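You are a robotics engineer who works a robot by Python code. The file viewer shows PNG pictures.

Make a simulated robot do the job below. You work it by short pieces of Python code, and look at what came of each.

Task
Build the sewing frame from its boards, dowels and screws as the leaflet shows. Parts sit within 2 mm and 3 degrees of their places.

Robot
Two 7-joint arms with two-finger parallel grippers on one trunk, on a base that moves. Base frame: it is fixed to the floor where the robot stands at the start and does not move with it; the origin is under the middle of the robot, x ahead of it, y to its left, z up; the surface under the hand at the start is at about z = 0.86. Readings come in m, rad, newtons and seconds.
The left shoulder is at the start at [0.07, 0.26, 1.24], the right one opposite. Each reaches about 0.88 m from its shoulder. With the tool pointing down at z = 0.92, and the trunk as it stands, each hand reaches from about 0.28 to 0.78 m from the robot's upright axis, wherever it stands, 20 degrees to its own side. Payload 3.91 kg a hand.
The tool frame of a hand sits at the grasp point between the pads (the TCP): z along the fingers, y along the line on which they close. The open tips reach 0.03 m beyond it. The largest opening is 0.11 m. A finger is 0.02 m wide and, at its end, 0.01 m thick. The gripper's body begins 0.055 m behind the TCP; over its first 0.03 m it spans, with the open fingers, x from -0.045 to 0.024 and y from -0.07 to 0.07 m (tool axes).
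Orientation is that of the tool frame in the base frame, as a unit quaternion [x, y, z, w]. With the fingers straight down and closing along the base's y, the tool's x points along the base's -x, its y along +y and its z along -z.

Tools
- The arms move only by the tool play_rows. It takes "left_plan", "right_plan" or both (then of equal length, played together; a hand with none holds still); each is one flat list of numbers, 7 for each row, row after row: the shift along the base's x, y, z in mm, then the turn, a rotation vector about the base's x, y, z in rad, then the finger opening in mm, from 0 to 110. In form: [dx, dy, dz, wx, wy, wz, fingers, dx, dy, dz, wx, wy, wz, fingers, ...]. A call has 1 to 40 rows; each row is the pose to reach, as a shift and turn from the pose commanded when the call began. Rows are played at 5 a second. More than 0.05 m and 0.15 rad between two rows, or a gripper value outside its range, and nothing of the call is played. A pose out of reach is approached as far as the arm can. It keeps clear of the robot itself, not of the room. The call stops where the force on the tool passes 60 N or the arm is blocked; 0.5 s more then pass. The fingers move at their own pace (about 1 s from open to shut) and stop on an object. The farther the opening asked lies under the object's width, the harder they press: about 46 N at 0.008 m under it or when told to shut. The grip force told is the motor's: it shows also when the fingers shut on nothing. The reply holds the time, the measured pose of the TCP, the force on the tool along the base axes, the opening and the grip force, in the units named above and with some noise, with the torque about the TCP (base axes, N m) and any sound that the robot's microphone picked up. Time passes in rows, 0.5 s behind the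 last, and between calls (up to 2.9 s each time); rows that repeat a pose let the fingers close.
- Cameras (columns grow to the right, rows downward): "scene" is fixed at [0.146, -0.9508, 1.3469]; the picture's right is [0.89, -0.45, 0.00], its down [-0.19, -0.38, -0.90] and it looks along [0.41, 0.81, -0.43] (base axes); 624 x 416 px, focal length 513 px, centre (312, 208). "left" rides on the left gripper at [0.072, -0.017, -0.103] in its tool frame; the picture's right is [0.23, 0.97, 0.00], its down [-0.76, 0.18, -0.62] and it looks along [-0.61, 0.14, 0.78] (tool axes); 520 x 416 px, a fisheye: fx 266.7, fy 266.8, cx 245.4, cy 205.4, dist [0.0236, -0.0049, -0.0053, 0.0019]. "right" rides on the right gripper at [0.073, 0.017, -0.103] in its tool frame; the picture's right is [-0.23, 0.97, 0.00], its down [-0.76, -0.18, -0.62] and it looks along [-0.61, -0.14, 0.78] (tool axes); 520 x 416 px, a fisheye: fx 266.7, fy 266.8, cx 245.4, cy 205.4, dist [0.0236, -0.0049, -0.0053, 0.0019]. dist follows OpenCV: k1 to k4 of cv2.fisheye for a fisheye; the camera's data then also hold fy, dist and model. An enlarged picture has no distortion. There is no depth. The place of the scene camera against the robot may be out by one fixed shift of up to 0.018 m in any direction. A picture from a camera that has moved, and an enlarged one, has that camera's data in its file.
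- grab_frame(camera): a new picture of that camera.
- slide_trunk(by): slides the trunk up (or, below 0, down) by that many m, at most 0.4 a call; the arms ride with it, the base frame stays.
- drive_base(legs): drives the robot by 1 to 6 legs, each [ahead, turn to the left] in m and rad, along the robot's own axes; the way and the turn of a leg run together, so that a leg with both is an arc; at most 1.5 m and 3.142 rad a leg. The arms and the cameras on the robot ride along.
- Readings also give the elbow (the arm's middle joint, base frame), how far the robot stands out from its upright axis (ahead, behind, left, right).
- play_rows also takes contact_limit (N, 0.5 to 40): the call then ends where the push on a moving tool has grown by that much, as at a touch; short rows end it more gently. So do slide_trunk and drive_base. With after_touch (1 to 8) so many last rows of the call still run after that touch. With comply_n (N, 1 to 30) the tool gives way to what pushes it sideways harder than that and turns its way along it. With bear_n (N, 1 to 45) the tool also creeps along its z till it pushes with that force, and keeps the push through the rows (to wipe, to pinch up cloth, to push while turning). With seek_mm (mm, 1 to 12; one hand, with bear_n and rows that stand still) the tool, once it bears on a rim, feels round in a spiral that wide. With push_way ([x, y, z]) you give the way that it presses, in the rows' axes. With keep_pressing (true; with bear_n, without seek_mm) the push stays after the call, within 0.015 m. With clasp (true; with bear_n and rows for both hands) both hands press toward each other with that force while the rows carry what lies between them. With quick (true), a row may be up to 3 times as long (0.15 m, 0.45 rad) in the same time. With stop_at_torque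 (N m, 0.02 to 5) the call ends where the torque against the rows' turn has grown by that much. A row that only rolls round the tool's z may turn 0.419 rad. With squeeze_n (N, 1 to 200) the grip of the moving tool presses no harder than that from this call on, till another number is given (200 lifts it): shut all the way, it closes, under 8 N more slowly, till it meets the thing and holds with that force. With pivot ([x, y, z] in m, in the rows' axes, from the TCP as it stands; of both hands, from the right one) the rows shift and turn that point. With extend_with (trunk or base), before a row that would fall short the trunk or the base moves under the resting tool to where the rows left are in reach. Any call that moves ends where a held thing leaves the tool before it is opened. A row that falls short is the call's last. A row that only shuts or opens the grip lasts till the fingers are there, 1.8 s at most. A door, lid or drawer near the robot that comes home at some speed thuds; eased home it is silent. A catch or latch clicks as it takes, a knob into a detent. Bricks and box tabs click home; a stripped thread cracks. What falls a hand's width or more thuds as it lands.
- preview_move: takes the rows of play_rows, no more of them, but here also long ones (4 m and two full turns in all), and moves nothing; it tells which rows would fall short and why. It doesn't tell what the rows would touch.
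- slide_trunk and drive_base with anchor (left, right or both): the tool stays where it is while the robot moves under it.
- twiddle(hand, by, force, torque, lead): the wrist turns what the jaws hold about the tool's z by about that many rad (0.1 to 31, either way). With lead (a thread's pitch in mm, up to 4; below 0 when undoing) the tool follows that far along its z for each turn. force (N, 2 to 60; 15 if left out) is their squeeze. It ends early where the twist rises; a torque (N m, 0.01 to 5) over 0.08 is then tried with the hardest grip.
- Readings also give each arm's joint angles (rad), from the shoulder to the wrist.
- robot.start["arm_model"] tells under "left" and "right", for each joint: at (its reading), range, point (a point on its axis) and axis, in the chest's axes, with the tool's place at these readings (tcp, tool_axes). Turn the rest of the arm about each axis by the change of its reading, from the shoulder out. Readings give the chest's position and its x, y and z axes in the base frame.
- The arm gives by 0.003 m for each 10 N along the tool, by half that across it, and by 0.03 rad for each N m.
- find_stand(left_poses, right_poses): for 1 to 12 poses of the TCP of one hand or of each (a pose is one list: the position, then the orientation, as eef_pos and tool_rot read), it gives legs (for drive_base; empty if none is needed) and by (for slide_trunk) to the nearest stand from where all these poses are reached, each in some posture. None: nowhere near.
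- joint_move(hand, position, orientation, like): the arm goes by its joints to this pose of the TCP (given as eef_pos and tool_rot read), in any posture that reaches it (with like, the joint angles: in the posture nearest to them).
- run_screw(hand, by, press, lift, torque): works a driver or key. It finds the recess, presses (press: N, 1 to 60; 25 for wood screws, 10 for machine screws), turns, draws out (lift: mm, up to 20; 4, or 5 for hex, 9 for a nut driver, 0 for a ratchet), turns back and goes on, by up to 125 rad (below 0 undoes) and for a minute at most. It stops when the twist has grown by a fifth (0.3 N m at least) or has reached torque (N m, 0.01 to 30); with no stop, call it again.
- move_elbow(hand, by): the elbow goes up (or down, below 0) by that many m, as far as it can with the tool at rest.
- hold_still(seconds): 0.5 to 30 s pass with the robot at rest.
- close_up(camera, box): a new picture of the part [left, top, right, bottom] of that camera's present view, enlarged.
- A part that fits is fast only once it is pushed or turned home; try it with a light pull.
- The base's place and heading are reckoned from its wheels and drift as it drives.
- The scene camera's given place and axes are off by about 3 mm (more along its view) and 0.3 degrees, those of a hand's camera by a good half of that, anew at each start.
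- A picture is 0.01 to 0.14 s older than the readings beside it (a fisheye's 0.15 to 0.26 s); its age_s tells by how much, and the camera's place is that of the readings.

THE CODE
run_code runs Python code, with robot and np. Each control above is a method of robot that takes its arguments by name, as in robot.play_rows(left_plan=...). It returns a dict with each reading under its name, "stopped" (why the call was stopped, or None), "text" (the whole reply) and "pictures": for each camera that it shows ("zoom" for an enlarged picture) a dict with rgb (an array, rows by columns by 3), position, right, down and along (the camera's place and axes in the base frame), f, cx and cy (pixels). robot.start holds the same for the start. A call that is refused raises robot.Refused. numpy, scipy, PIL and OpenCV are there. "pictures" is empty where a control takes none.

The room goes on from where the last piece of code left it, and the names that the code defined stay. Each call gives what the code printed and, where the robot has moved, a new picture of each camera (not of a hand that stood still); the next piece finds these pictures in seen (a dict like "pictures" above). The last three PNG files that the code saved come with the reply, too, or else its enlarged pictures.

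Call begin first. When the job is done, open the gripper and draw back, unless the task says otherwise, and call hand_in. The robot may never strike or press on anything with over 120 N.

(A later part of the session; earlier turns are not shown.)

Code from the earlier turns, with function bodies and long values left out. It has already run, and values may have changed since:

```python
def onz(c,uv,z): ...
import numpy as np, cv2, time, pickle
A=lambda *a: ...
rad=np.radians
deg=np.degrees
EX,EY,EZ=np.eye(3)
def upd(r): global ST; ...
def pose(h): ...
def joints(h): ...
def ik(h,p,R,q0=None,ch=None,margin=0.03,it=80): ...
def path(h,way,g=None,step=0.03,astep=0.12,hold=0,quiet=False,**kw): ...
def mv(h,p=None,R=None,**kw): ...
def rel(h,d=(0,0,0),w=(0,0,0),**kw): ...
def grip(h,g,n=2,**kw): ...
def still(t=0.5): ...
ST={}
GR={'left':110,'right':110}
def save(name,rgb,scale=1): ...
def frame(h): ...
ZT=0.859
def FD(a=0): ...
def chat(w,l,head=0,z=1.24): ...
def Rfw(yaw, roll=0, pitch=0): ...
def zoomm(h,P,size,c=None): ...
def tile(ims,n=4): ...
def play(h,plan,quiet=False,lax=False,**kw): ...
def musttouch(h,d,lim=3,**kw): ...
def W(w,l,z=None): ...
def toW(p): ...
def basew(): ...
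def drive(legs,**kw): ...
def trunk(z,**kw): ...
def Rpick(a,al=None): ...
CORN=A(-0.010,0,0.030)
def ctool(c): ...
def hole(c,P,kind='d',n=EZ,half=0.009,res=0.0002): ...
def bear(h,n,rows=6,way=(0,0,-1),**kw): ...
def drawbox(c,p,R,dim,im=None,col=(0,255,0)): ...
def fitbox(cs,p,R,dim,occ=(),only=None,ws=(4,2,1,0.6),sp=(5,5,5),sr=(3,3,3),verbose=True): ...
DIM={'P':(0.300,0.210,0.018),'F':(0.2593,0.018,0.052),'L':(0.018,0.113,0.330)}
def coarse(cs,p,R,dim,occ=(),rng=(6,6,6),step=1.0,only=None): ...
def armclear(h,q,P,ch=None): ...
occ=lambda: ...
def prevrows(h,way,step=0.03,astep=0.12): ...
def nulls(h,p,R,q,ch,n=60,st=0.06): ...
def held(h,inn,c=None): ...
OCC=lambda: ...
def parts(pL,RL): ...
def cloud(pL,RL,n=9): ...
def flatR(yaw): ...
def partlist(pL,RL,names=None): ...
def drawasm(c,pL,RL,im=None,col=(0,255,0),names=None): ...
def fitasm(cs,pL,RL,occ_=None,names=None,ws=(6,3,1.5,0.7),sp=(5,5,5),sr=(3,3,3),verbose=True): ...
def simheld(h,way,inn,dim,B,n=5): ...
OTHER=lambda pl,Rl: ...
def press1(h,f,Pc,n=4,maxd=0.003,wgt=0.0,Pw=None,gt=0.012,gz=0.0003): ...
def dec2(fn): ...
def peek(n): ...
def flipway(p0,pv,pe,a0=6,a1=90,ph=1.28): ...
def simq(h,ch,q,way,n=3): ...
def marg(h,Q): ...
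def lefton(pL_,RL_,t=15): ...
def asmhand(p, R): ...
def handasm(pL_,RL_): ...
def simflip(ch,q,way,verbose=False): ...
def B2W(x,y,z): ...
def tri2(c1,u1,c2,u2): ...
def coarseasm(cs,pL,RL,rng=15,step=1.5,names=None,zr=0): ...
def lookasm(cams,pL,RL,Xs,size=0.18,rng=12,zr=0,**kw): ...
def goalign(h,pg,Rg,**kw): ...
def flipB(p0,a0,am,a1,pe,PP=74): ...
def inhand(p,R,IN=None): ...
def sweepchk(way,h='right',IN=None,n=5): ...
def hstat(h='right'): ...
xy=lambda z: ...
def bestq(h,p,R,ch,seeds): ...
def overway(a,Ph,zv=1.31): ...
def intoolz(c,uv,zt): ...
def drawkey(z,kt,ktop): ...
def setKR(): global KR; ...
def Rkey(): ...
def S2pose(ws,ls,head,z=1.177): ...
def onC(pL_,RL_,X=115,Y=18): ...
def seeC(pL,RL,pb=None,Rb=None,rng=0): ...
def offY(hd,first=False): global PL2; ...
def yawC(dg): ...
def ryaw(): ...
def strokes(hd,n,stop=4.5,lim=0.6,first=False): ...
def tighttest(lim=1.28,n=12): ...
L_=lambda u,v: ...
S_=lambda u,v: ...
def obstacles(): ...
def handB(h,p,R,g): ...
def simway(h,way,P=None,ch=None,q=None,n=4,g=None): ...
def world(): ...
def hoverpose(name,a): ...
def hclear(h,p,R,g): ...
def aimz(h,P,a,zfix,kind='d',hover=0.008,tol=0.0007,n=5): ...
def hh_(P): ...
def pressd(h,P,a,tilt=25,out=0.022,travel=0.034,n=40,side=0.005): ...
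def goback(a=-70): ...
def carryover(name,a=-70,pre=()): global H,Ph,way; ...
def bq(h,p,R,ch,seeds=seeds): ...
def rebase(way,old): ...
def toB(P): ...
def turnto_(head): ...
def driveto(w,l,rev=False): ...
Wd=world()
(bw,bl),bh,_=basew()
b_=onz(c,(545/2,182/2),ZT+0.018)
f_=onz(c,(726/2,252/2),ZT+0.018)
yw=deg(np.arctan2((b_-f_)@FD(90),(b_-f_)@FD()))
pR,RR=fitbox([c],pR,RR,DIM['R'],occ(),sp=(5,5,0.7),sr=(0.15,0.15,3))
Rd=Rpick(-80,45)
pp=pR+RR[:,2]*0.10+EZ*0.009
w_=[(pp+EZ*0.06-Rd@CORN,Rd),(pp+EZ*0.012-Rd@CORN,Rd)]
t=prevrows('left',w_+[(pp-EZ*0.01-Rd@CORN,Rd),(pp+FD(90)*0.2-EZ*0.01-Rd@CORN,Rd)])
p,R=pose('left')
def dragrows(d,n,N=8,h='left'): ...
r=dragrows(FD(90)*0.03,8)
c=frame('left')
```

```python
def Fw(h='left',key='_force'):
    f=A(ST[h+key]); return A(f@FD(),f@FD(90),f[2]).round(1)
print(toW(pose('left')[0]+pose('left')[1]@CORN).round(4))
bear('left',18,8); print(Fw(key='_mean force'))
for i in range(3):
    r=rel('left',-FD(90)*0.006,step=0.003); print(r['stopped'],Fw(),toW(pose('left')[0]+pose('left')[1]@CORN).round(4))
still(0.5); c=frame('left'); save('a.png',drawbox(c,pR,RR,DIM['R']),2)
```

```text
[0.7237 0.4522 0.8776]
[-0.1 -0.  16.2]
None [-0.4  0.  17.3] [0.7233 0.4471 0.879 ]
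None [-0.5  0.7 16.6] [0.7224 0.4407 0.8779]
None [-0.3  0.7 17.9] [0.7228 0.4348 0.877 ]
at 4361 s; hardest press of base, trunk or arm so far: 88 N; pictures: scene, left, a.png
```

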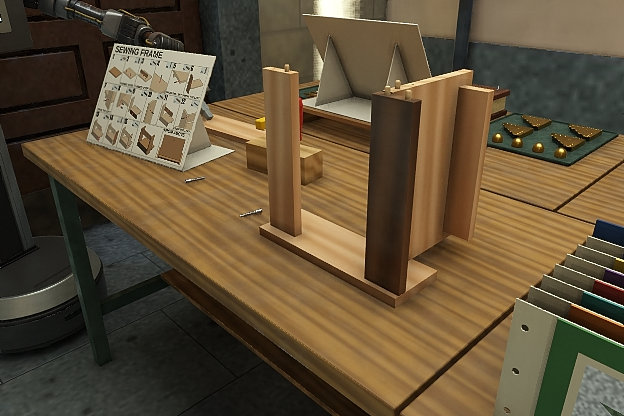

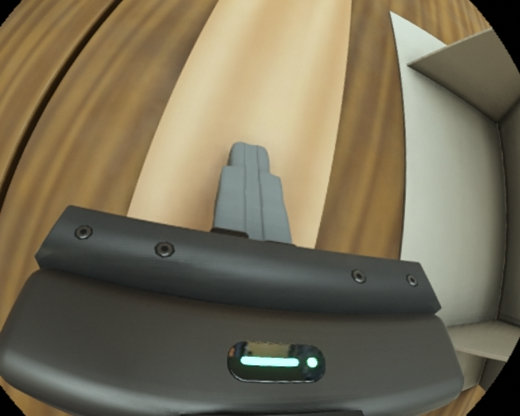

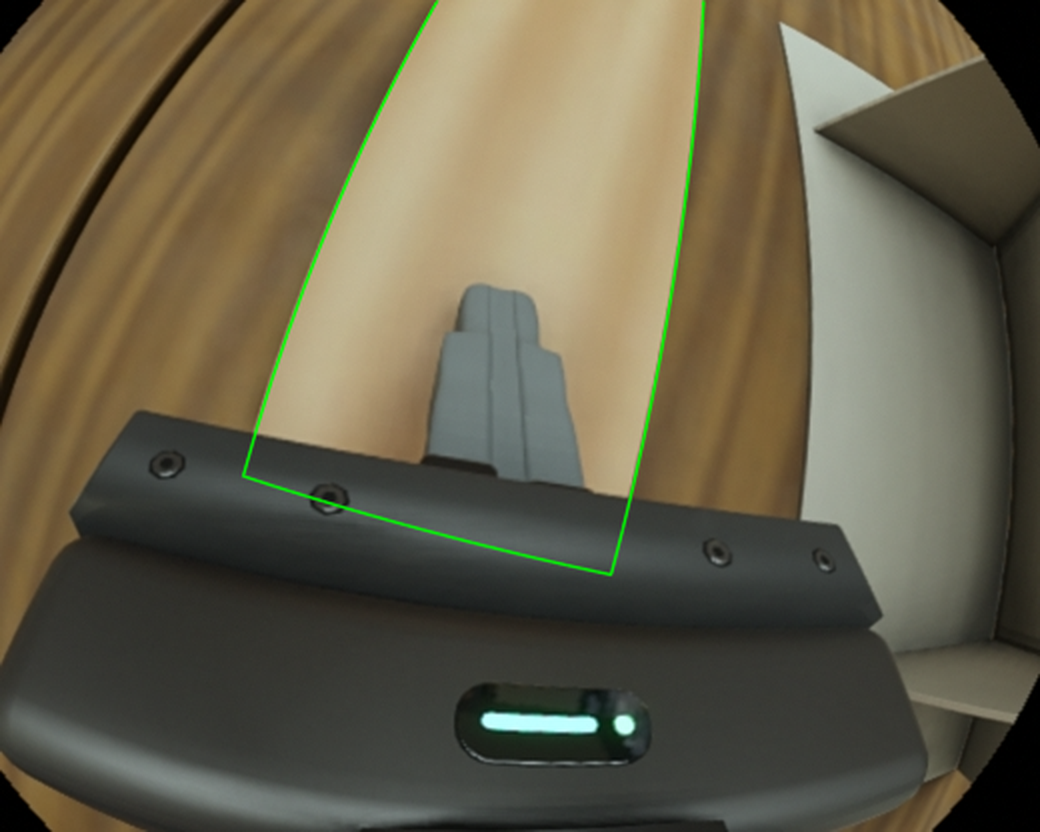

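```python
rel('left',EZ*0.01,step=0.004); rel('left',EZ*0.07+FD(90)*0.15)
far=pR-RR[:,2]*0.165; print(toW(far))
def bq2(h,p,R,ch,P,seeds=seeds):
    o=[]
    for s in seeds:
        s=A(s)*(1 if h=='left' else A(-1,1,-1,1,-1,1,-1))
        q,e=ik(h,p,R,s,ch)
        if e<0.001:
            for x in nulls(h,p,R,q,ch,12,0.15):
                m=marg(h,x); cl=min(armclear(h,x,P,ch)); o.append((min(m,cl*6),round(m,2),cl,x.round(1)))
    return max(o,key=lambda x:x[0])[1:] if o else None
for st in ((0.275,0.995,-90,1.2),(0.275,0.995,-105,1.2),(0.275,0.995,-120,1.25),(0.40,0.995,-100,1.2),(0.45,0.995,-110,1.2),(0.45,0.995,-110,1.3),(0.55,0.995,-120,1.25)):
    ch=chat(*st); print(st)
    for al in (35,45):
        Rd=Rpick(-85,al); p=far-RR[:,2]*0.025; p[2]=0.863
        print('   ',al,bq2('left',p-Rd@CORN,Rd,ch,Wd))
```

```text
[0.7429 0.159  0.8685]
(0.275, 0.995, -90, 1.2)
    35 None
    45 None
(0.275, 0.995, -105, 1.2)
    35 (0.31, 0.063, array([ 1.5,  0.8, -2.2,  0.6, -0.5,  0.3, -1. ]))
    45 (0.58, 0.095, array([ 1.5,  1. , -2. ,  0.9, -0.4, -0. , -1.1]))
(0.275, 0.995, -120, 1.25)
    35 (0.55, 0.073, array([ 1.4,  1.3, -2. ,  0.9, -0.5,  0.1, -1.1]))
    45 (0.73, 0.086, array([ 1.2,  1.4, -1.8,  1. , -0.3, -0.1, -1.1]))
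(0.4, 0.995, -100, 1.2)
    35 (0.44, 0.103, array([ 1. ,  0.4, -0.1,  0.7, -0.6, -1.1, -2.5]))
    45 (0.64, 0.095, array([ 1.5,  0.7, -1.9,  1. , -0.5, -0.3, -1. ]))
(0.45, 0.995, -110, 1.2)
    35 (0.68, 0.103, array([ 1.5,  0.9, -1.9,  1.1, -0.8, -0.2, -0.9]))
    45 (0.62, 0.095, array([ 1.5,  0.9, -1.9,  1.2, -0.6, -0.4, -0.9]))
(0.45, 0.995, -110, 1.3)
    35 (0.57, 0.103, array([ 0.7,  0.5, -0. ,  0.9, -0.5, -1. , -2.4]))
    45 (0.58, 0.095, array([ 1.3,  0.8, -2. ,  1. , -0.4, -0.4, -0.9]))
(0.55, 0.995, -120, 1.25)
    35 (0.63, 0.103, array([ 1.5,  1. , -1.9,  1.2, -0.7, -0.4, -0.7]))
    45 (0.68, 0.095, array([ 1.4,  1. , -1.9,  1.4, -0.6, -0.6, -0.8]))
at 4364 s; hardest press of base, trunk or arm so far: 88 N; pictures: scene, left
```

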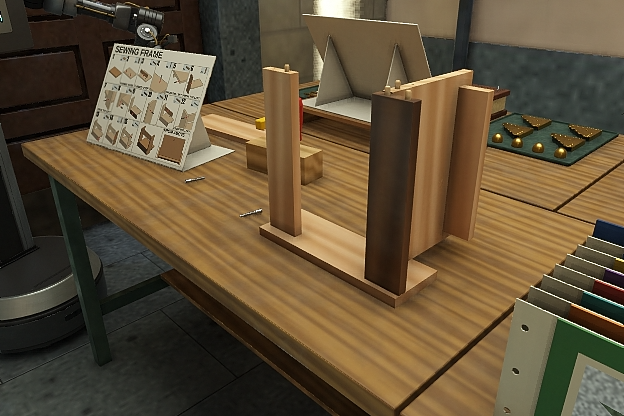

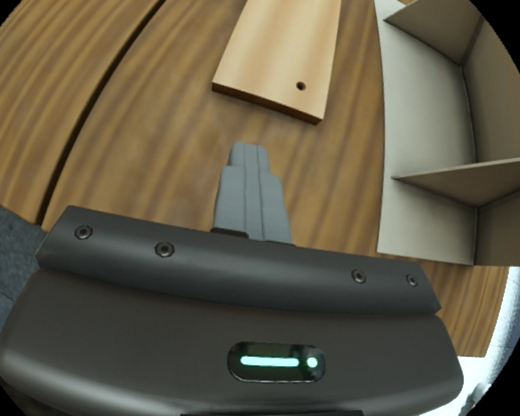

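```python
w_=[(W(0.72,0.47,1.0),Rpick(-80,45))]
t=prevrows('left',w_); print(t); assert t.startswith('every'); path('left',w_)
drive([(0.13,0)],contact_limit=8); print(toW(pose('left')[0]).round(3),toW(pose('right')[0]).round(3))
p,R=pose('left'); q=joints('left')
(bw,bl),bh,zc=basew()
for hh in (-80,-90,-100,-112):
    ch=chat(bw,bl,hh,zc); q,e=ik('left',p,R,q,ch); print(hh,q.round(2),round(e,4),armclear('left',q,Wd,ch))
```

```text
every row is in reach
drive  (array([0.2744, 0.9955]), -70.6, 1.2544)
[0.764 0.349 0.997] [0.08  0.462 0.888]
-80 [ 1.15  0.79 -1.04  1.44 -0.93 -0.64 -1.38] 0.0 [0.264, 0.2, 0.152, 0.151]
-90 [ 1.03  1.07 -0.97  1.63 -0.94 -0.63 -1.25] 0.0 [0.25, 0.199, 0.152, 0.151]
-100 [ 0.86  1.39 -0.95  1.78 -0.82 -0.58 -1.13] 0.0 [0.229, 0.195, 0.152, 0.151]
-112 [ 0.64  1.78 -1.12  1.91 -0.43 -0.48 -1.  ] 0.0001 [0.199, 0.188, 0.152, 0.151]
at 4368 s; hardest press of base, trunk or arm so far: 88 N; pictures: scene, right, left
```

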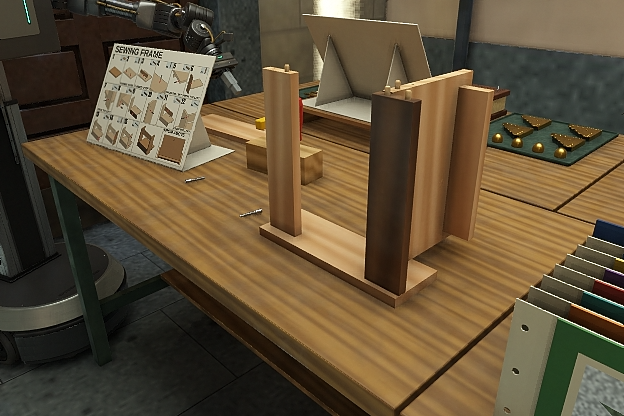

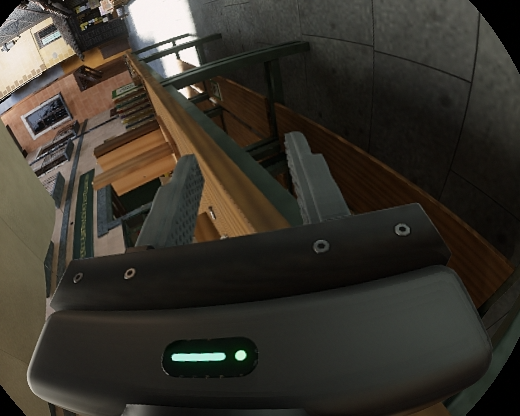

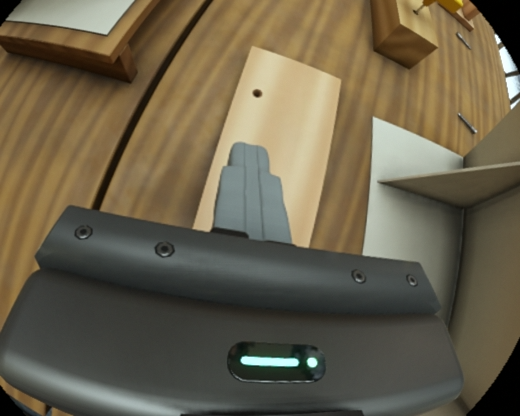

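```python
drive([(0,rad(-108-basew()[1]))],anchor='left',contact_limit=8); print(toW(pose('left')[0]).round(3),joints('left').round(2),toW(A(ST['left_elbow'])).round(2))
still(0.6); c=frame('left')
pR=coarse([c],pR,RR,DIM['R'],occ(),rng=(12,12,0),step=1.5)
pR,RR=fitbox([c],pR,RR,DIM['R'],occ(),sp=(5,5,0.7),sr=(0.15,0.15,3))
save('a.png',drawbox(c,pR,RR,DIM['R']),2); print(toW(pR).round(4))
far=pR-RR[:,2]*0.165; yR=deg(np.arctan2(-RR[:,2]@FD(90),-RR[:,2]@FD())); print(toW(far),yR)
for al in (35,42):
    Rd=Rpick(yR,al); p=far-RR[:,2]*0.025; p[2]=0.864
    w_=[(p+EZ*0.05-Rd@CORN,Rd),(p-Rd@CORN,Rd),(p+FD(90)*0.15-Rd@CORN,Rd),(p+FD(90)*0.30-Rd@CORN,Rd)]
    simway('left',w_,Wd,g=60); print(prevrows('left',w_))
```

```text
drive  (array([0.2781, 0.9942]), -109.33, 1.2548)
[0.746 0.338 0.998] [ 0.74  1.66 -1.06  1.88 -0.59 -0.52 -1.04] [0.86 0.71 1.27]
  coarse [-7.5 -1.5  0. ] 2.02
  fit shift [ 0.4 -1.7 -0.6] turn [ 0.08 -0.03 -0.69] 1-1+1:34/37 2+1-1:39/50 2+1+1:52/52
[0.7243 0.3204 0.8678]
[0.7338 0.1557 0.8677] -86.71521255689362
   [0.735 0.14  0.944] q [ 1.2   0.93 -1.    0.54 -0.89 -0.24 -1.82] err 0.000 arm 0.075 hand 0.063
   [0.735 0.14  0.894] q [ 1.16  0.84 -1.03  0.34 -0.78 -0.13 -1.9 ] err 0.000 arm 0.050 hand 0.055
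   [0.735 0.29  0.894] q [ 0.59  1.36 -0.85  1.49 -0.71 -0.38 -1.3 ] err 0.000 arm 0.096 hand 0.047
   [0.735 0.44  0.894] q [ 0.27  1.71 -1.07  2.01 -0.23 -0.51 -1.1 ] err 0.000 arm 0.127 hand 0.073
every row is in reach
   [0.735 0.143 0.943] q [ 1.05  1.04 -0.98  0.83 -0.73 -0.27 -1.69] err 0.000 arm 0.097 hand 0.064
   [0.735 0.143 0.893] q [ 0.99  0.98 -1.    0.72 -0.62 -0.2  -1.73] err 0.000 arm 0.081 hand 0.048
   [0.735 0.293 0.893] q [ 0.53  1.41 -0.95  1.57 -0.45 -0.42 -1.3 ] err 0.000 arm 0.097 hand 0.044
   [0.735 0.443 0.893] q [ 0.24  1.71 -1.2   2.03  0.08 -0.6  -1.24] err 0.000 arm 0.124 hand 0.073
every row is in reach
at 4376 s; hardest press of base, trunk or arm so far: 88 N; pictures: scene, right, left, a.png
```

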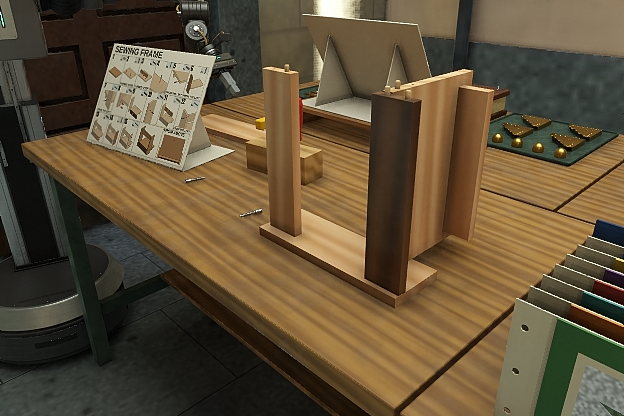

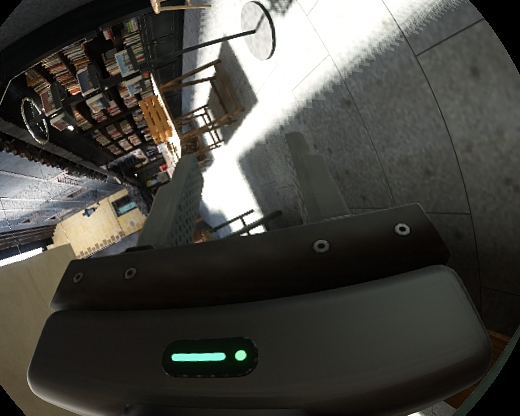

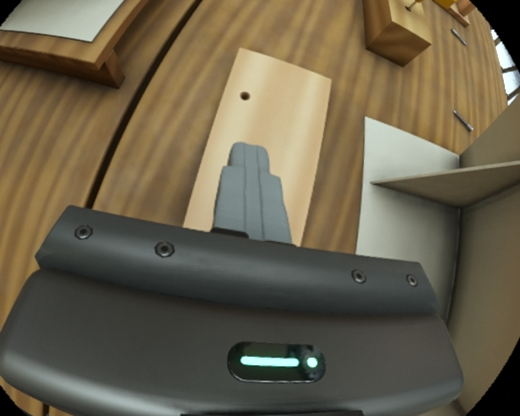

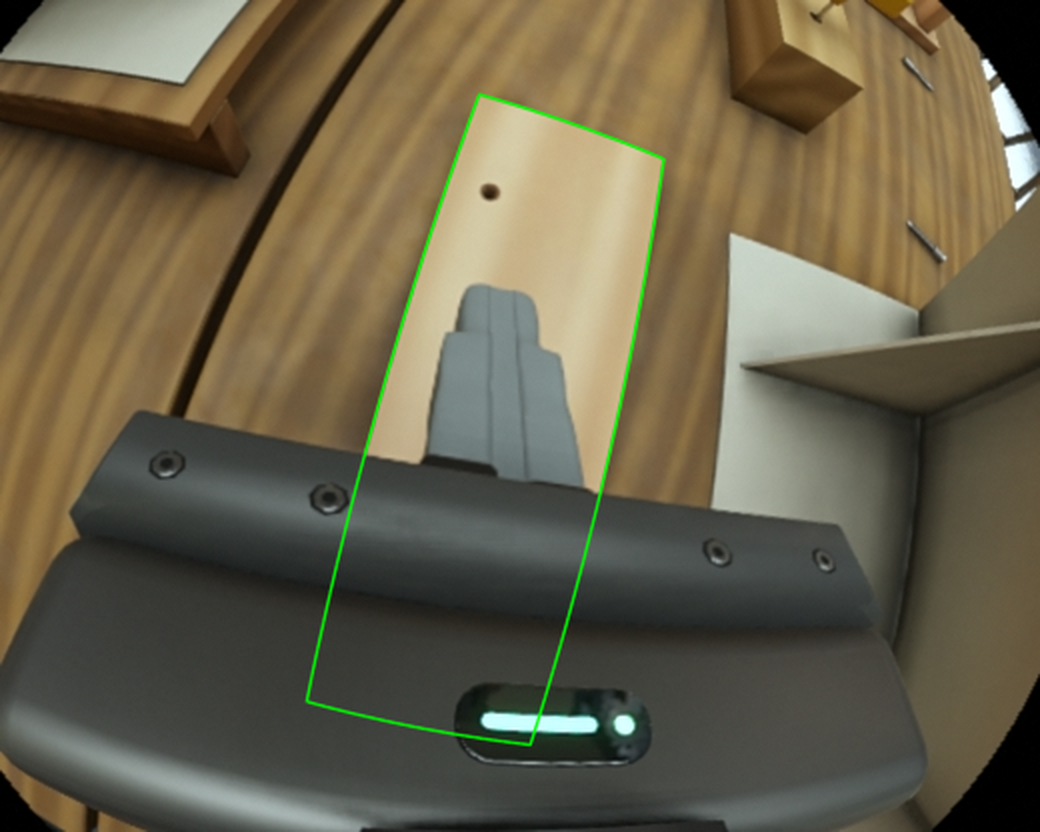

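```python
Rd=Rpick(yR,42); p=far-RR[:,2]*0.025; p[2]=0.864
r=path('left',[(p+EZ*0.05-Rd@CORN,Rd)],g=60); print(r['stopped'],joints('left').round(2))
r=mv('left',p-Rd@CORN,Rd,step=0.006,contact_limit=4,hold=1); print(r['stopped'],toW(pose('left')[0]+pose('left')[1]@CORN).round(4))
assert r['stopped'] is None
r=rel('left',RR[:,2]*0.06,step=0.004,contact_limit=15); print(r['stopped'],Fw(),toW(pose('left')[0]+pose('left')[1]@CORN).round(4))
still(0.5); c=frame('left'); save('a.png',drawbox(c,pR+RR[:,2]*0.047,RR,DIM['R']),2)
```

```text
None [ 1.06  1.05 -0.99  0.83 -0.73 -0.26 -1.68]
None [0.7365 0.1281 0.8617]
  [left] stopped in row 13 (left hand): the force on the tool changed by as much as was asked; the commanded pose now lies on the row's line, as far along as the tool got
stopped in row 13 (left hand): the force on the tool changed by as much as was asked; the commanded pose now lies on the row's line, as far along as the tool got [ 0.2 -0.4  0.2] [0.7355 0.1692 0.8658]
at 4384 s; hardest press of base, trunk or arm so far: 88 N; pictures: scene, left, a.png
```

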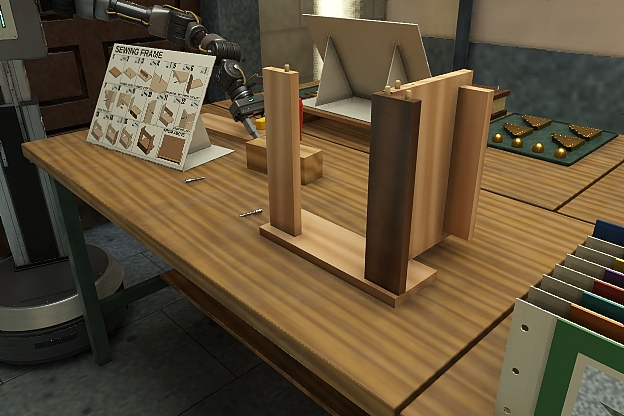

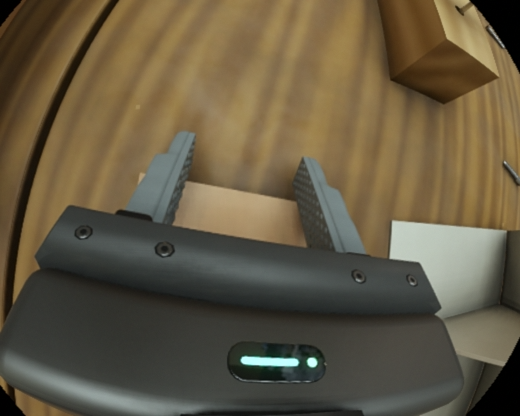

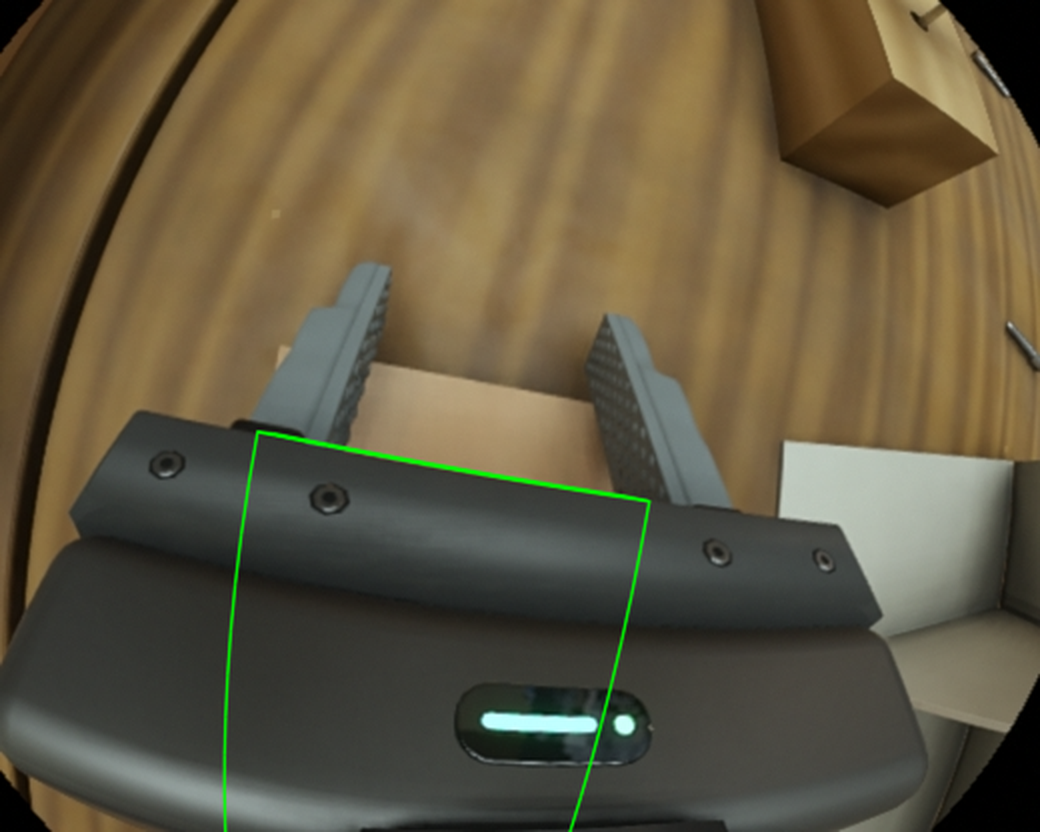

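```python
pc0=pose('left')[0]+pose('left')[1]@CORN; pc0[2]=0.865
Zr=RR[:,2].copy(); Zr[2]=0
w_=[(pc0+Zr*s-Rpick(yR,al)@CORN,Rpick(yR,al)) for s,al in ((0.0,34),(0.03,27),(0.07,20),(0.12,15))]
simway('left',w_,Wd); t=prevrows('left',w_); print(t)
if t.startswith('every'):
    r=path('left',w_,step=0.005,astep=0.03,contact_limit=15); print(r['stopped'],Fw(),toW(pose('left')[0]+pose('left')[1]@CORN).round(4),joints('left').round(2))
```

```text
[0.734 0.177 0.895] q [ 1.01  1.04 -1.    0.82 -0.82 -0.25 -1.64] err 0.000 arm 0.095 hand 0.045
   [0.733 0.204 0.896] q [ 1.04  1.05 -1.01  0.84 -0.98 -0.27 -1.6 ] err 0.000 arm 0.097 hand 0.046
   [0.731 0.24  0.897] q [ 1.05  1.08 -1.    0.91 -1.14 -0.28 -1.52] err 0.000 arm 0.101 hand 0.048
   [0.728 0.287 0.897] q [ 0.98  1.17 -0.97  1.1  -1.25 -0.28 -1.38] err 0.000 arm 0.111 hand 0.055
every row is in reach
None [-0.2 -2.8  1.3] [0.7274 0.2888 0.867 ] [ 0.99  1.16 -0.98  1.11 -1.25 -0.28 -1.37]
at 4390 s; hardest press of base, trunk or arm so far: 88 N; pictures: scene, left
```

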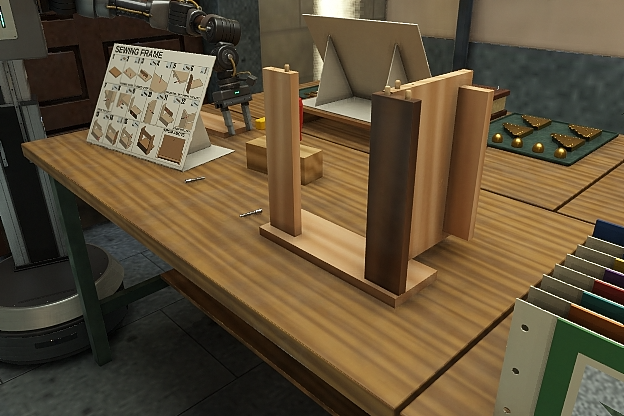

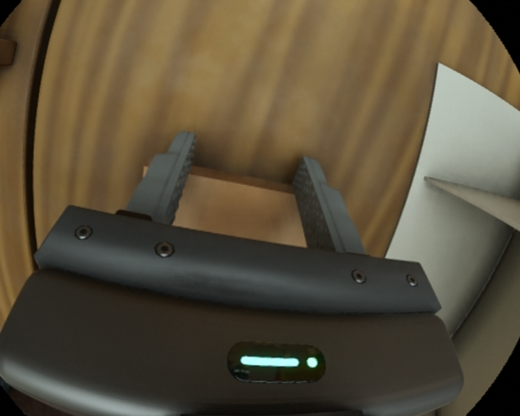

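```python
pc0=pose('left')[0]+pose('left')[1]@CORN; pc0[2]=0.865
w_=[(pc0+FD(90)*s-Rpick(yy,al)@CORN,Rpick(yy,al)) for s,al,yy in ((0.07,15,-87),(0.142,18,-87))]
simway('left',w_,Wd); t=prevrows('left',w_); print(t)
if t.startswith('every'):
    r=path('left',w_,step=0.005,astep=0.03,contact_limit=12); print(r['stopped'],Fw(),toW(pose('left')[0]+pose('left')[1]@CORN).round(4),joints('left').round(2))
    rel('left',-FD(90)*0.006); rel('left',EZ*0.08); print(joints('left').round(2))
```

```text
[0.728 0.357 0.897] q [ 0.79  1.36 -0.95  1.5  -1.18 -0.25 -1.14] err 0.000 arm 0.115 hand 0.062
   [0.727 0.431 0.897] q [ 0.61  1.58 -1.02  1.86 -0.92 -0.29 -0.97] err 0.000 arm 0.131 hand 0.076
every row is in reach
None [-0.3 -2.9  2.6] [0.7272 0.4302 0.865 ] [ 0.61  1.57 -1.02  1.86 -0.92 -0.29 -0.98]
[ 0.73  1.63 -0.87  1.92 -1.17 -0.21 -0.9 ]
at 4399 s; hardest press of base, trunk or arm so far: 88 N; pictures: scene, left
```

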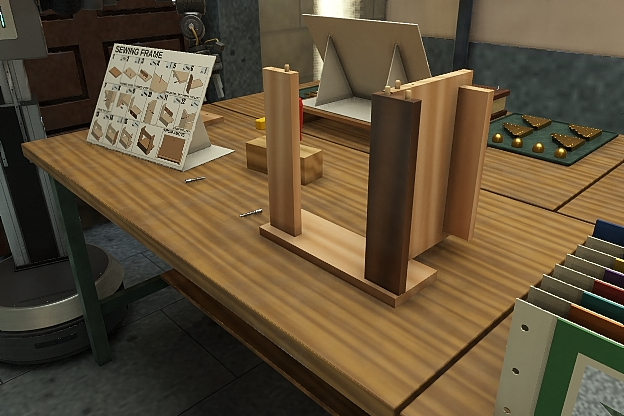

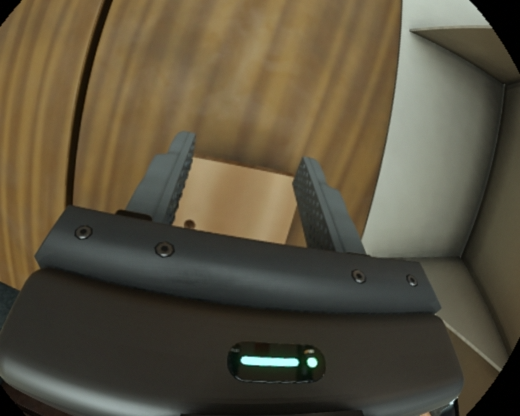

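```python
w_=[(W(0.73,0.44,1.0),Rpick(-85,35))]; t=prevrows('left',w_); print(t); assert t.startswith('every'); path('left',w_)
drive([(0,rad(-70-basew()[1]))],anchor='left',contact_limit=8); print(toW(pose('left')[0]).round(3),joints('left').round(2))
drive([(-0.19,0)],contact_limit=8); print(toW(pose('left')[0]).round(3),toW(pose('right')[0]).round(3))
w_=[(W(0.72,0.78,1.03),Rpick(-85,50))]; simway('left',w_,Wd); t=prevrows('left',w_); print(t)
if t.startswith('every'): path('left',w_); still(0.6); c=frame('left'); save('a.png',c['rgb'],2)
```

```text
every row is in reach
drive  (array([0.2715, 0.9965]), -69.97, 1.2522)
[0.733 0.443 1.001] [ 1.2   0.59 -0.99  1.52 -1.33 -0.62 -1.21]
drive  (array([0.2095, 1.1719]), -69.62, 1.2525)
[0.67  0.623 0.999] [0.025 0.638 0.889]
   [0.72 0.78 1.03] q [ 0.87  1.13 -0.8   2.19 -1.02 -0.64 -1.2 ] err 0.000 arm 0.179 hand 0.141
every row is in reach
at 4413 s; hardest press of base, trunk or arm so far: 88 N; pictures: scene, right, left, a.png
```

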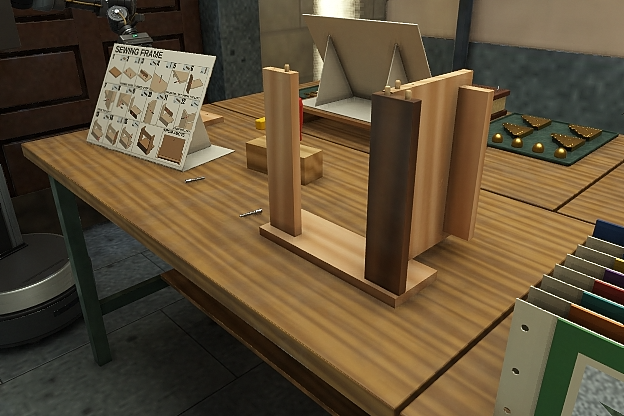

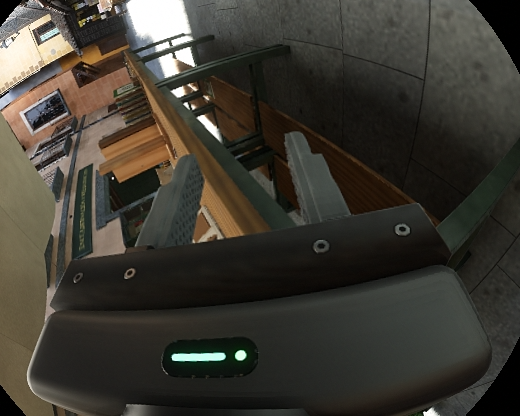

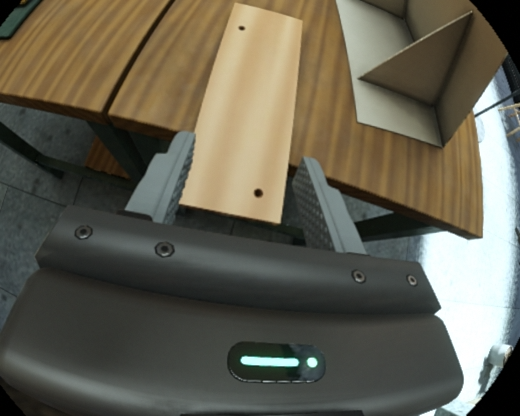

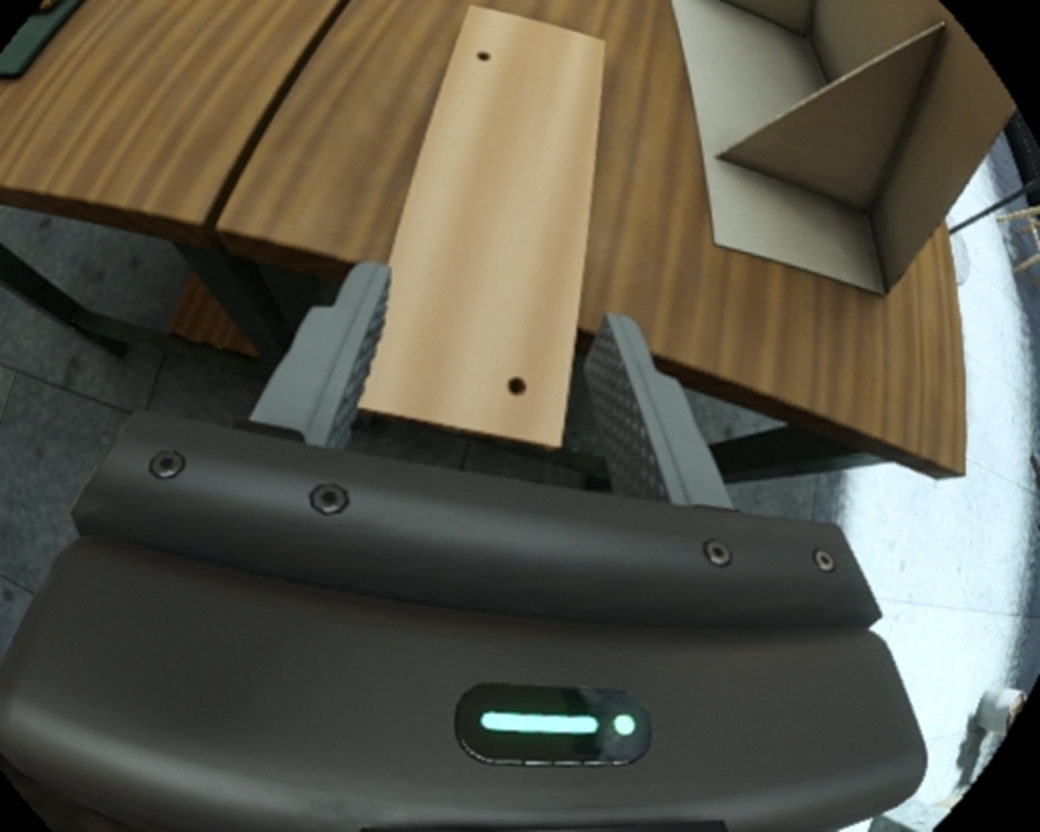

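```python
f0=onz(c,(604/2,42/2),ZT+0.018); f1=onz(c,(562/2,444/2),ZT+0.018); b0=onz(c,(470/2,6/2),ZT+0.018)
print(toW(f0).round(4),toW(f1).round(4),toW(b0).round(4))
yw=deg(np.arctan2((f1-f0)@FD(90),(f1-f0)@FD()))-90; RR=flatR(yw); pR=(f0+f1)/2+RR[:,1]*0.0565-EZ*0.009
z1=zoomm('left',pR+RR[:,2]*0.11,0.09,c); z2=zoomm('left',pR-RR[:,2]*0.10,0.10,c)
pR,RR=fitbox([z1,z2],pR,RR,DIM['R'],occ(),sp=(5,5,1.5),sr=(0.3,0.3,3))
def Rloc(P): return (RR.T@(A(P)-pR))*1000+A(327,56.5,165)
def Rpt(X,p=None,R=None): return (pR if p is None else p)+(RR if R is None else R)@(A(X)-A(327,56.5,165))*0.001
for z,X in ((z1,(336,29,302)),(z2,(336,90.5,61))):
    f=hole(z,Rpt(X),'c',half=0.006); print(Rloc(f['p']).round(2),f['r']*2000,f['score'])
for px in ((217,230),(580,328),(964,472)): print('table edge',toW(onz(c,(px[0]/2,px[1]/2),ZT)).round(3))
print(toW(pR).round(4),toW(Rpt((327,56.5,330))).round(4),yw)
save('a.png',tile([drawbox(z1,pR,RR,DIM['R']),drawbox(z2,pR,RR,DIM['R'])],2),1.3)
```

```text
[0.6748 0.4309 0.877 ] [0.6532 0.7583 0.877 ] [0.7859 0.4377 0.877 ]
  fit shift [-0.4  0.7 -0.1] turn [-0.48  0.02 -0.28] 0-1+1:8/8 1-1+1:37/37 1+1-1:37/37 1+1+1:36/36 2+1-1:81/97 2+1+1:75/82
[336.    29.17 301.53] 10.886793003467194 0.9987533092498779
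[336.    90.63  60.5 ] 10.67373002640286 0.9979076385498047
table edge [0.888 0.679 0.859]
table edge [0.651 0.681 0.859]
table edge [0.234 0.685 0.859]
[0.72   0.599  0.8679] [0.7099 0.7637 0.8666] 3.7686432718856366
at 4413 s; hardest press of base, trunk or arm so far: 88 N; pictures: a.png
```

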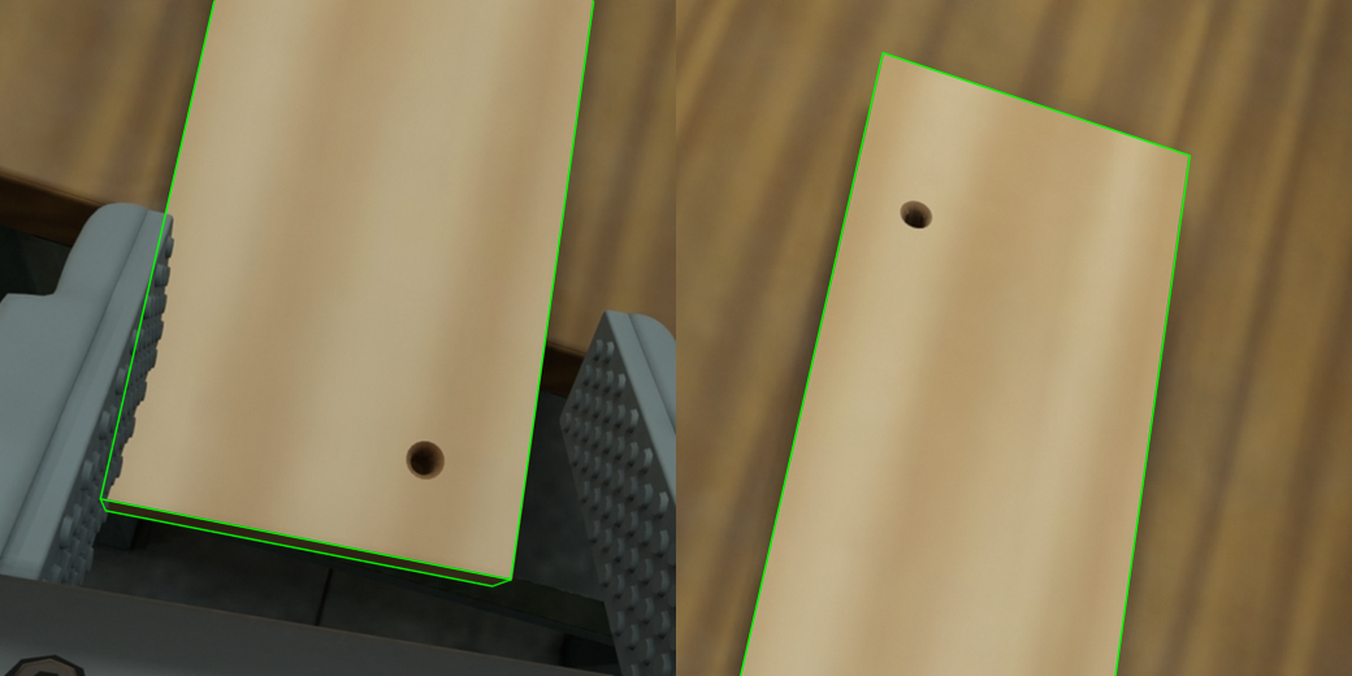

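```python
yR=deg(np.arctan2(-RR[:,2]@FD(90),-RR[:,2]@FD())); Rg=Rfw(yR,90,0)
pg=Rpt((327,62,308)); pg[2]=ZT+0.009
w_=[(W(0.71,0.81,1.0),Rfw(yR,40,30)),(pg-Rg[:,2]*0.09+EZ*0.06,Rfw(yR,90,10)),(pg-Rg[:,2]*0.08,Rg),(pg,Rg)]
simway('left',w_,Wd); t=prevrows('left',w_); print(t)
if t.startswith('every'):
    r=path('left',w_[:3],g=60); print(r['stopped'],joints('left').round(2)); still(0.6); c=frame('left'); save('a.png',drawbox(c,pR,RR,DIM['R']),2)
```

```text
[0.71 0.81 1.  ] q [ 0.59  1.29 -0.96  2.27 -0.25 -0.69 -0.98] err 0.000 arm 0.318 hand 0.251
   [0.711 0.832 0.928] q [ 0.13  1.13 -0.99  2.06  0.61 -0.27 -0.75] err 0.000 arm 0.362 hand 0.258
   [0.712 0.822 0.868] q [ 0.09  0.93 -1.01  1.75  0.74  0.05 -0.77] err 0.000 arm 0.344 hand 0.249
   [0.717 0.742 0.868] q [ 0.27  0.81 -1.    1.59  0.6   0.02 -0.74] err 0.000 arm 0.274 hand 0.194
every row is in reach
None [ 0.07  0.93 -0.96  1.76  0.71  0.05 -0.78]
at 4418 s; hardest press of base, trunk or arm so far: 88 N; pictures: scene, left, a.png
```

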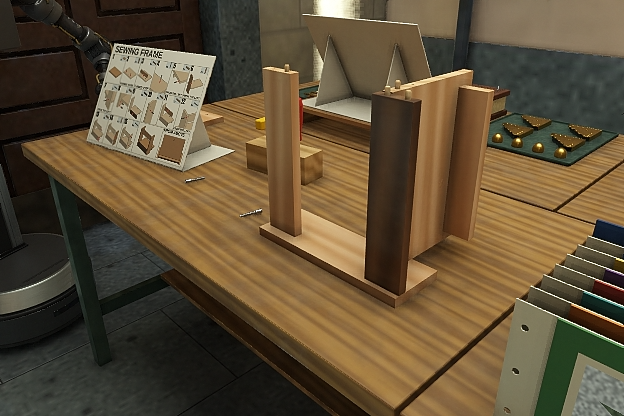

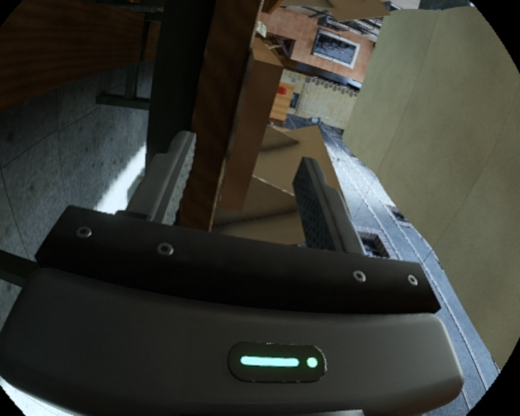

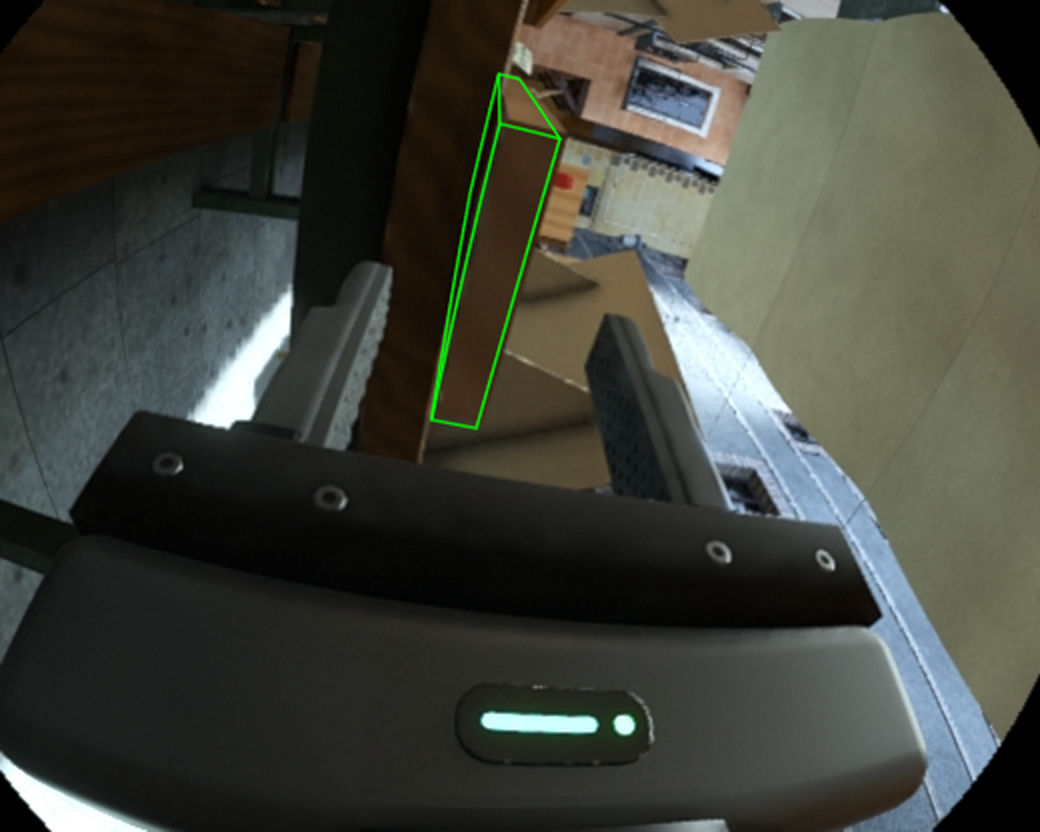

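```python
r=mv('left',pg+EZ*0.001,Rg,step=0.008,contact_limit=4,hold=1); print(r['stopped']); assert r['stopped'] is None
still(0.6); c=frame('left'); z=zoomm('left',Rpt((327,85,320)),0.05,c)
p1,R1=fitbox([z,c],pR,RR,DIM['R'],occ(),sp=(2,2,2),sr=(0.2,0.2,0.3))
pc,Rc=ctool(z); print('tcp in R',(R1.T@(pc-p1)*1000+A(327,56.5,165)).round(1))
save('b.png',drawbox(z,p1,R1,DIM['R']))
grip('left',28,2); play('left',[0,0,0,0,0,0,0]*3,squeeze_n=200); GR['left']=0; still(0.5)
print(ST['left_finger_gap'],ST['left_grasp_force'],Fw(key='_mean force'),ST['left_wrist_torque'])
```

```text
None
  fit shift [ 0.4 12.8  1.3] turn [-0.84 -0.39 -0.87] 0+1-1:3/16 0+1+1:15/16 1-1-1:6/74 1+1-1:0/28 1+1+1:27/28 2-1-1:23/136 2-1+1:32/178 2+1+1:126/180
tcp in R [329.   57.7 296.5]
0.018 45.6 [0.2 0.4 4. ] [0.14, 0.09, -0.02]
at 4425 s; hardest press of base, trunk or arm so far: 88 N; pictures: scene, left, b.png
```

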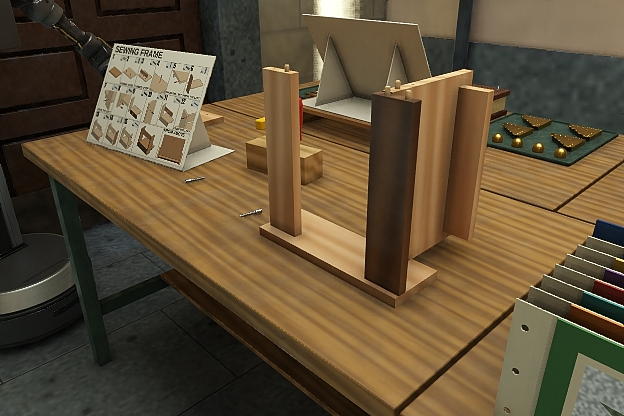

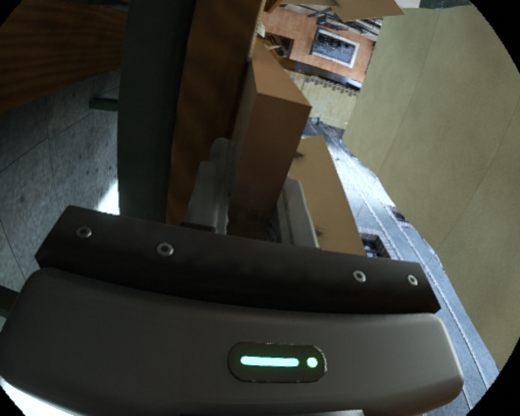

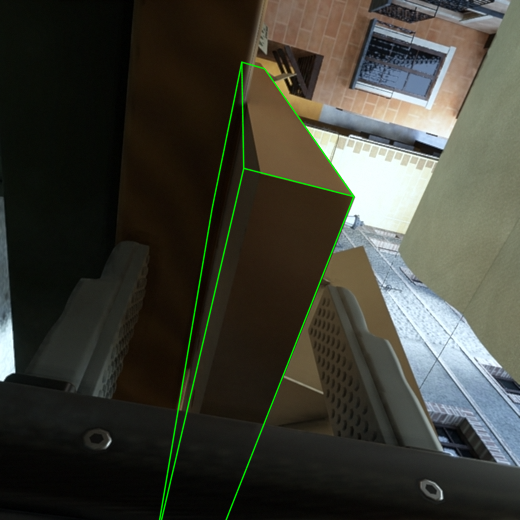

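```python
p,R=pose('left'); RIN=(R.T@(pR-p),R.T@RR)
r=rel('left',EZ*0.05,step=0.005,contact_limit=15); still(0.8); print(r['stopped'],Fw(key='_mean force'),ST['left_wrist_torque'],ST['left_finger_gap'])
c=frame('left'); pb,Rb=held('left',RIN,c); z=zoomm('left',Rpt((327,85,280),pb,Rb),0.07,c); save('a.png',drawbox(z,pb,Rb,DIM['R']),1.5)
```

```text
None [ 0.   0.  -4.6] [0.6, 0.22, 0.02] 0.018
at 4429 s; hardest press of base, trunk or arm so far: 88 N; pictures: scene, left, a.png
```

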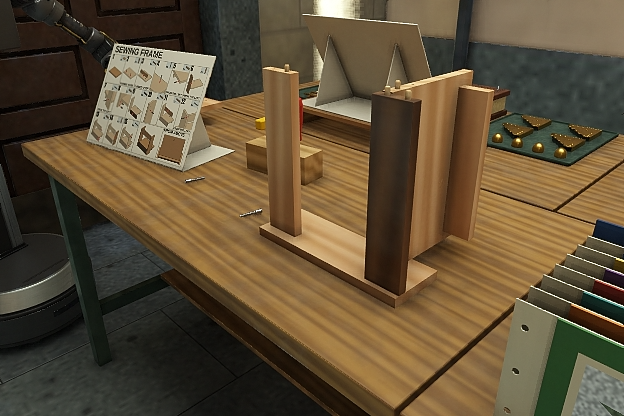

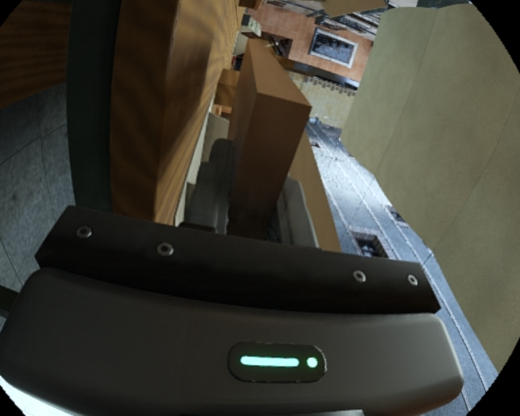

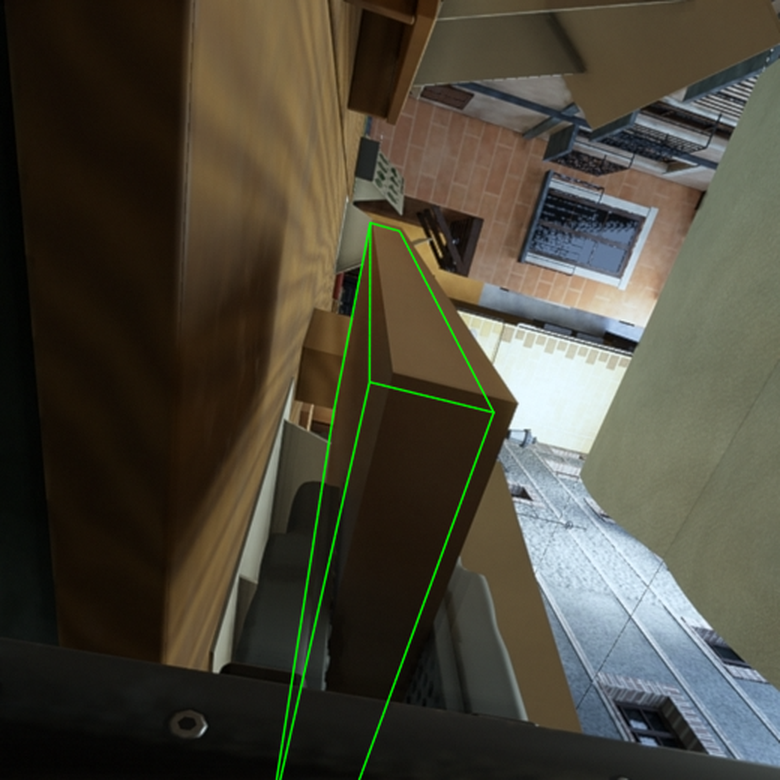

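```python
RIN=(A(RIN[0][0],0,RIN[0][2]),np.round(RIN[1])); print(RIN)
RIN=(-(RIN[1]@A(0,62-56.5,308-165))*0.001,RIN[1]); print(RIN)
trunk(1.41)
bh=basew()[1]; p,R=pose('left')
w_=[(W(0.72,0.72,1.30),Rfw(-86,90,0)),(B2W(0.52,0.16,1.30),Rfw(bh-50,90,0))]
simway('left',w_,Wd); t=prevrows('left',w_); print(t)
```

```text
(array([-0.0055,  0.    ,  0.1438]), array([[ 0.,  1., -0.],
       [ 1., -0., -0.],
       [-0., -0., -1.]]))
(array([-0.0055, -0.    ,  0.143 ]), array([[ 0.,  1., -0.],
       [ 1., -0., -0.],
       [-0., -0., -1.]]))
trunk  1.408
   [0.72 0.72 1.3 ] q [ 0.65  1.12 -0.84  2.16  0.17 -0.59 -0.45] err 0.000 arm 0.299 hand 0.231
   [0.541 0.74  1.3  ] q [ 0.76  1.01 -0.93  2.28 -0.1  -0.28 -0.37] err 0.000 arm 0.288 hand 0.203
every row is in reach
at 4431 s; hardest press of base, trunk or arm so far: 88 N; pictures: scene, right, left
```

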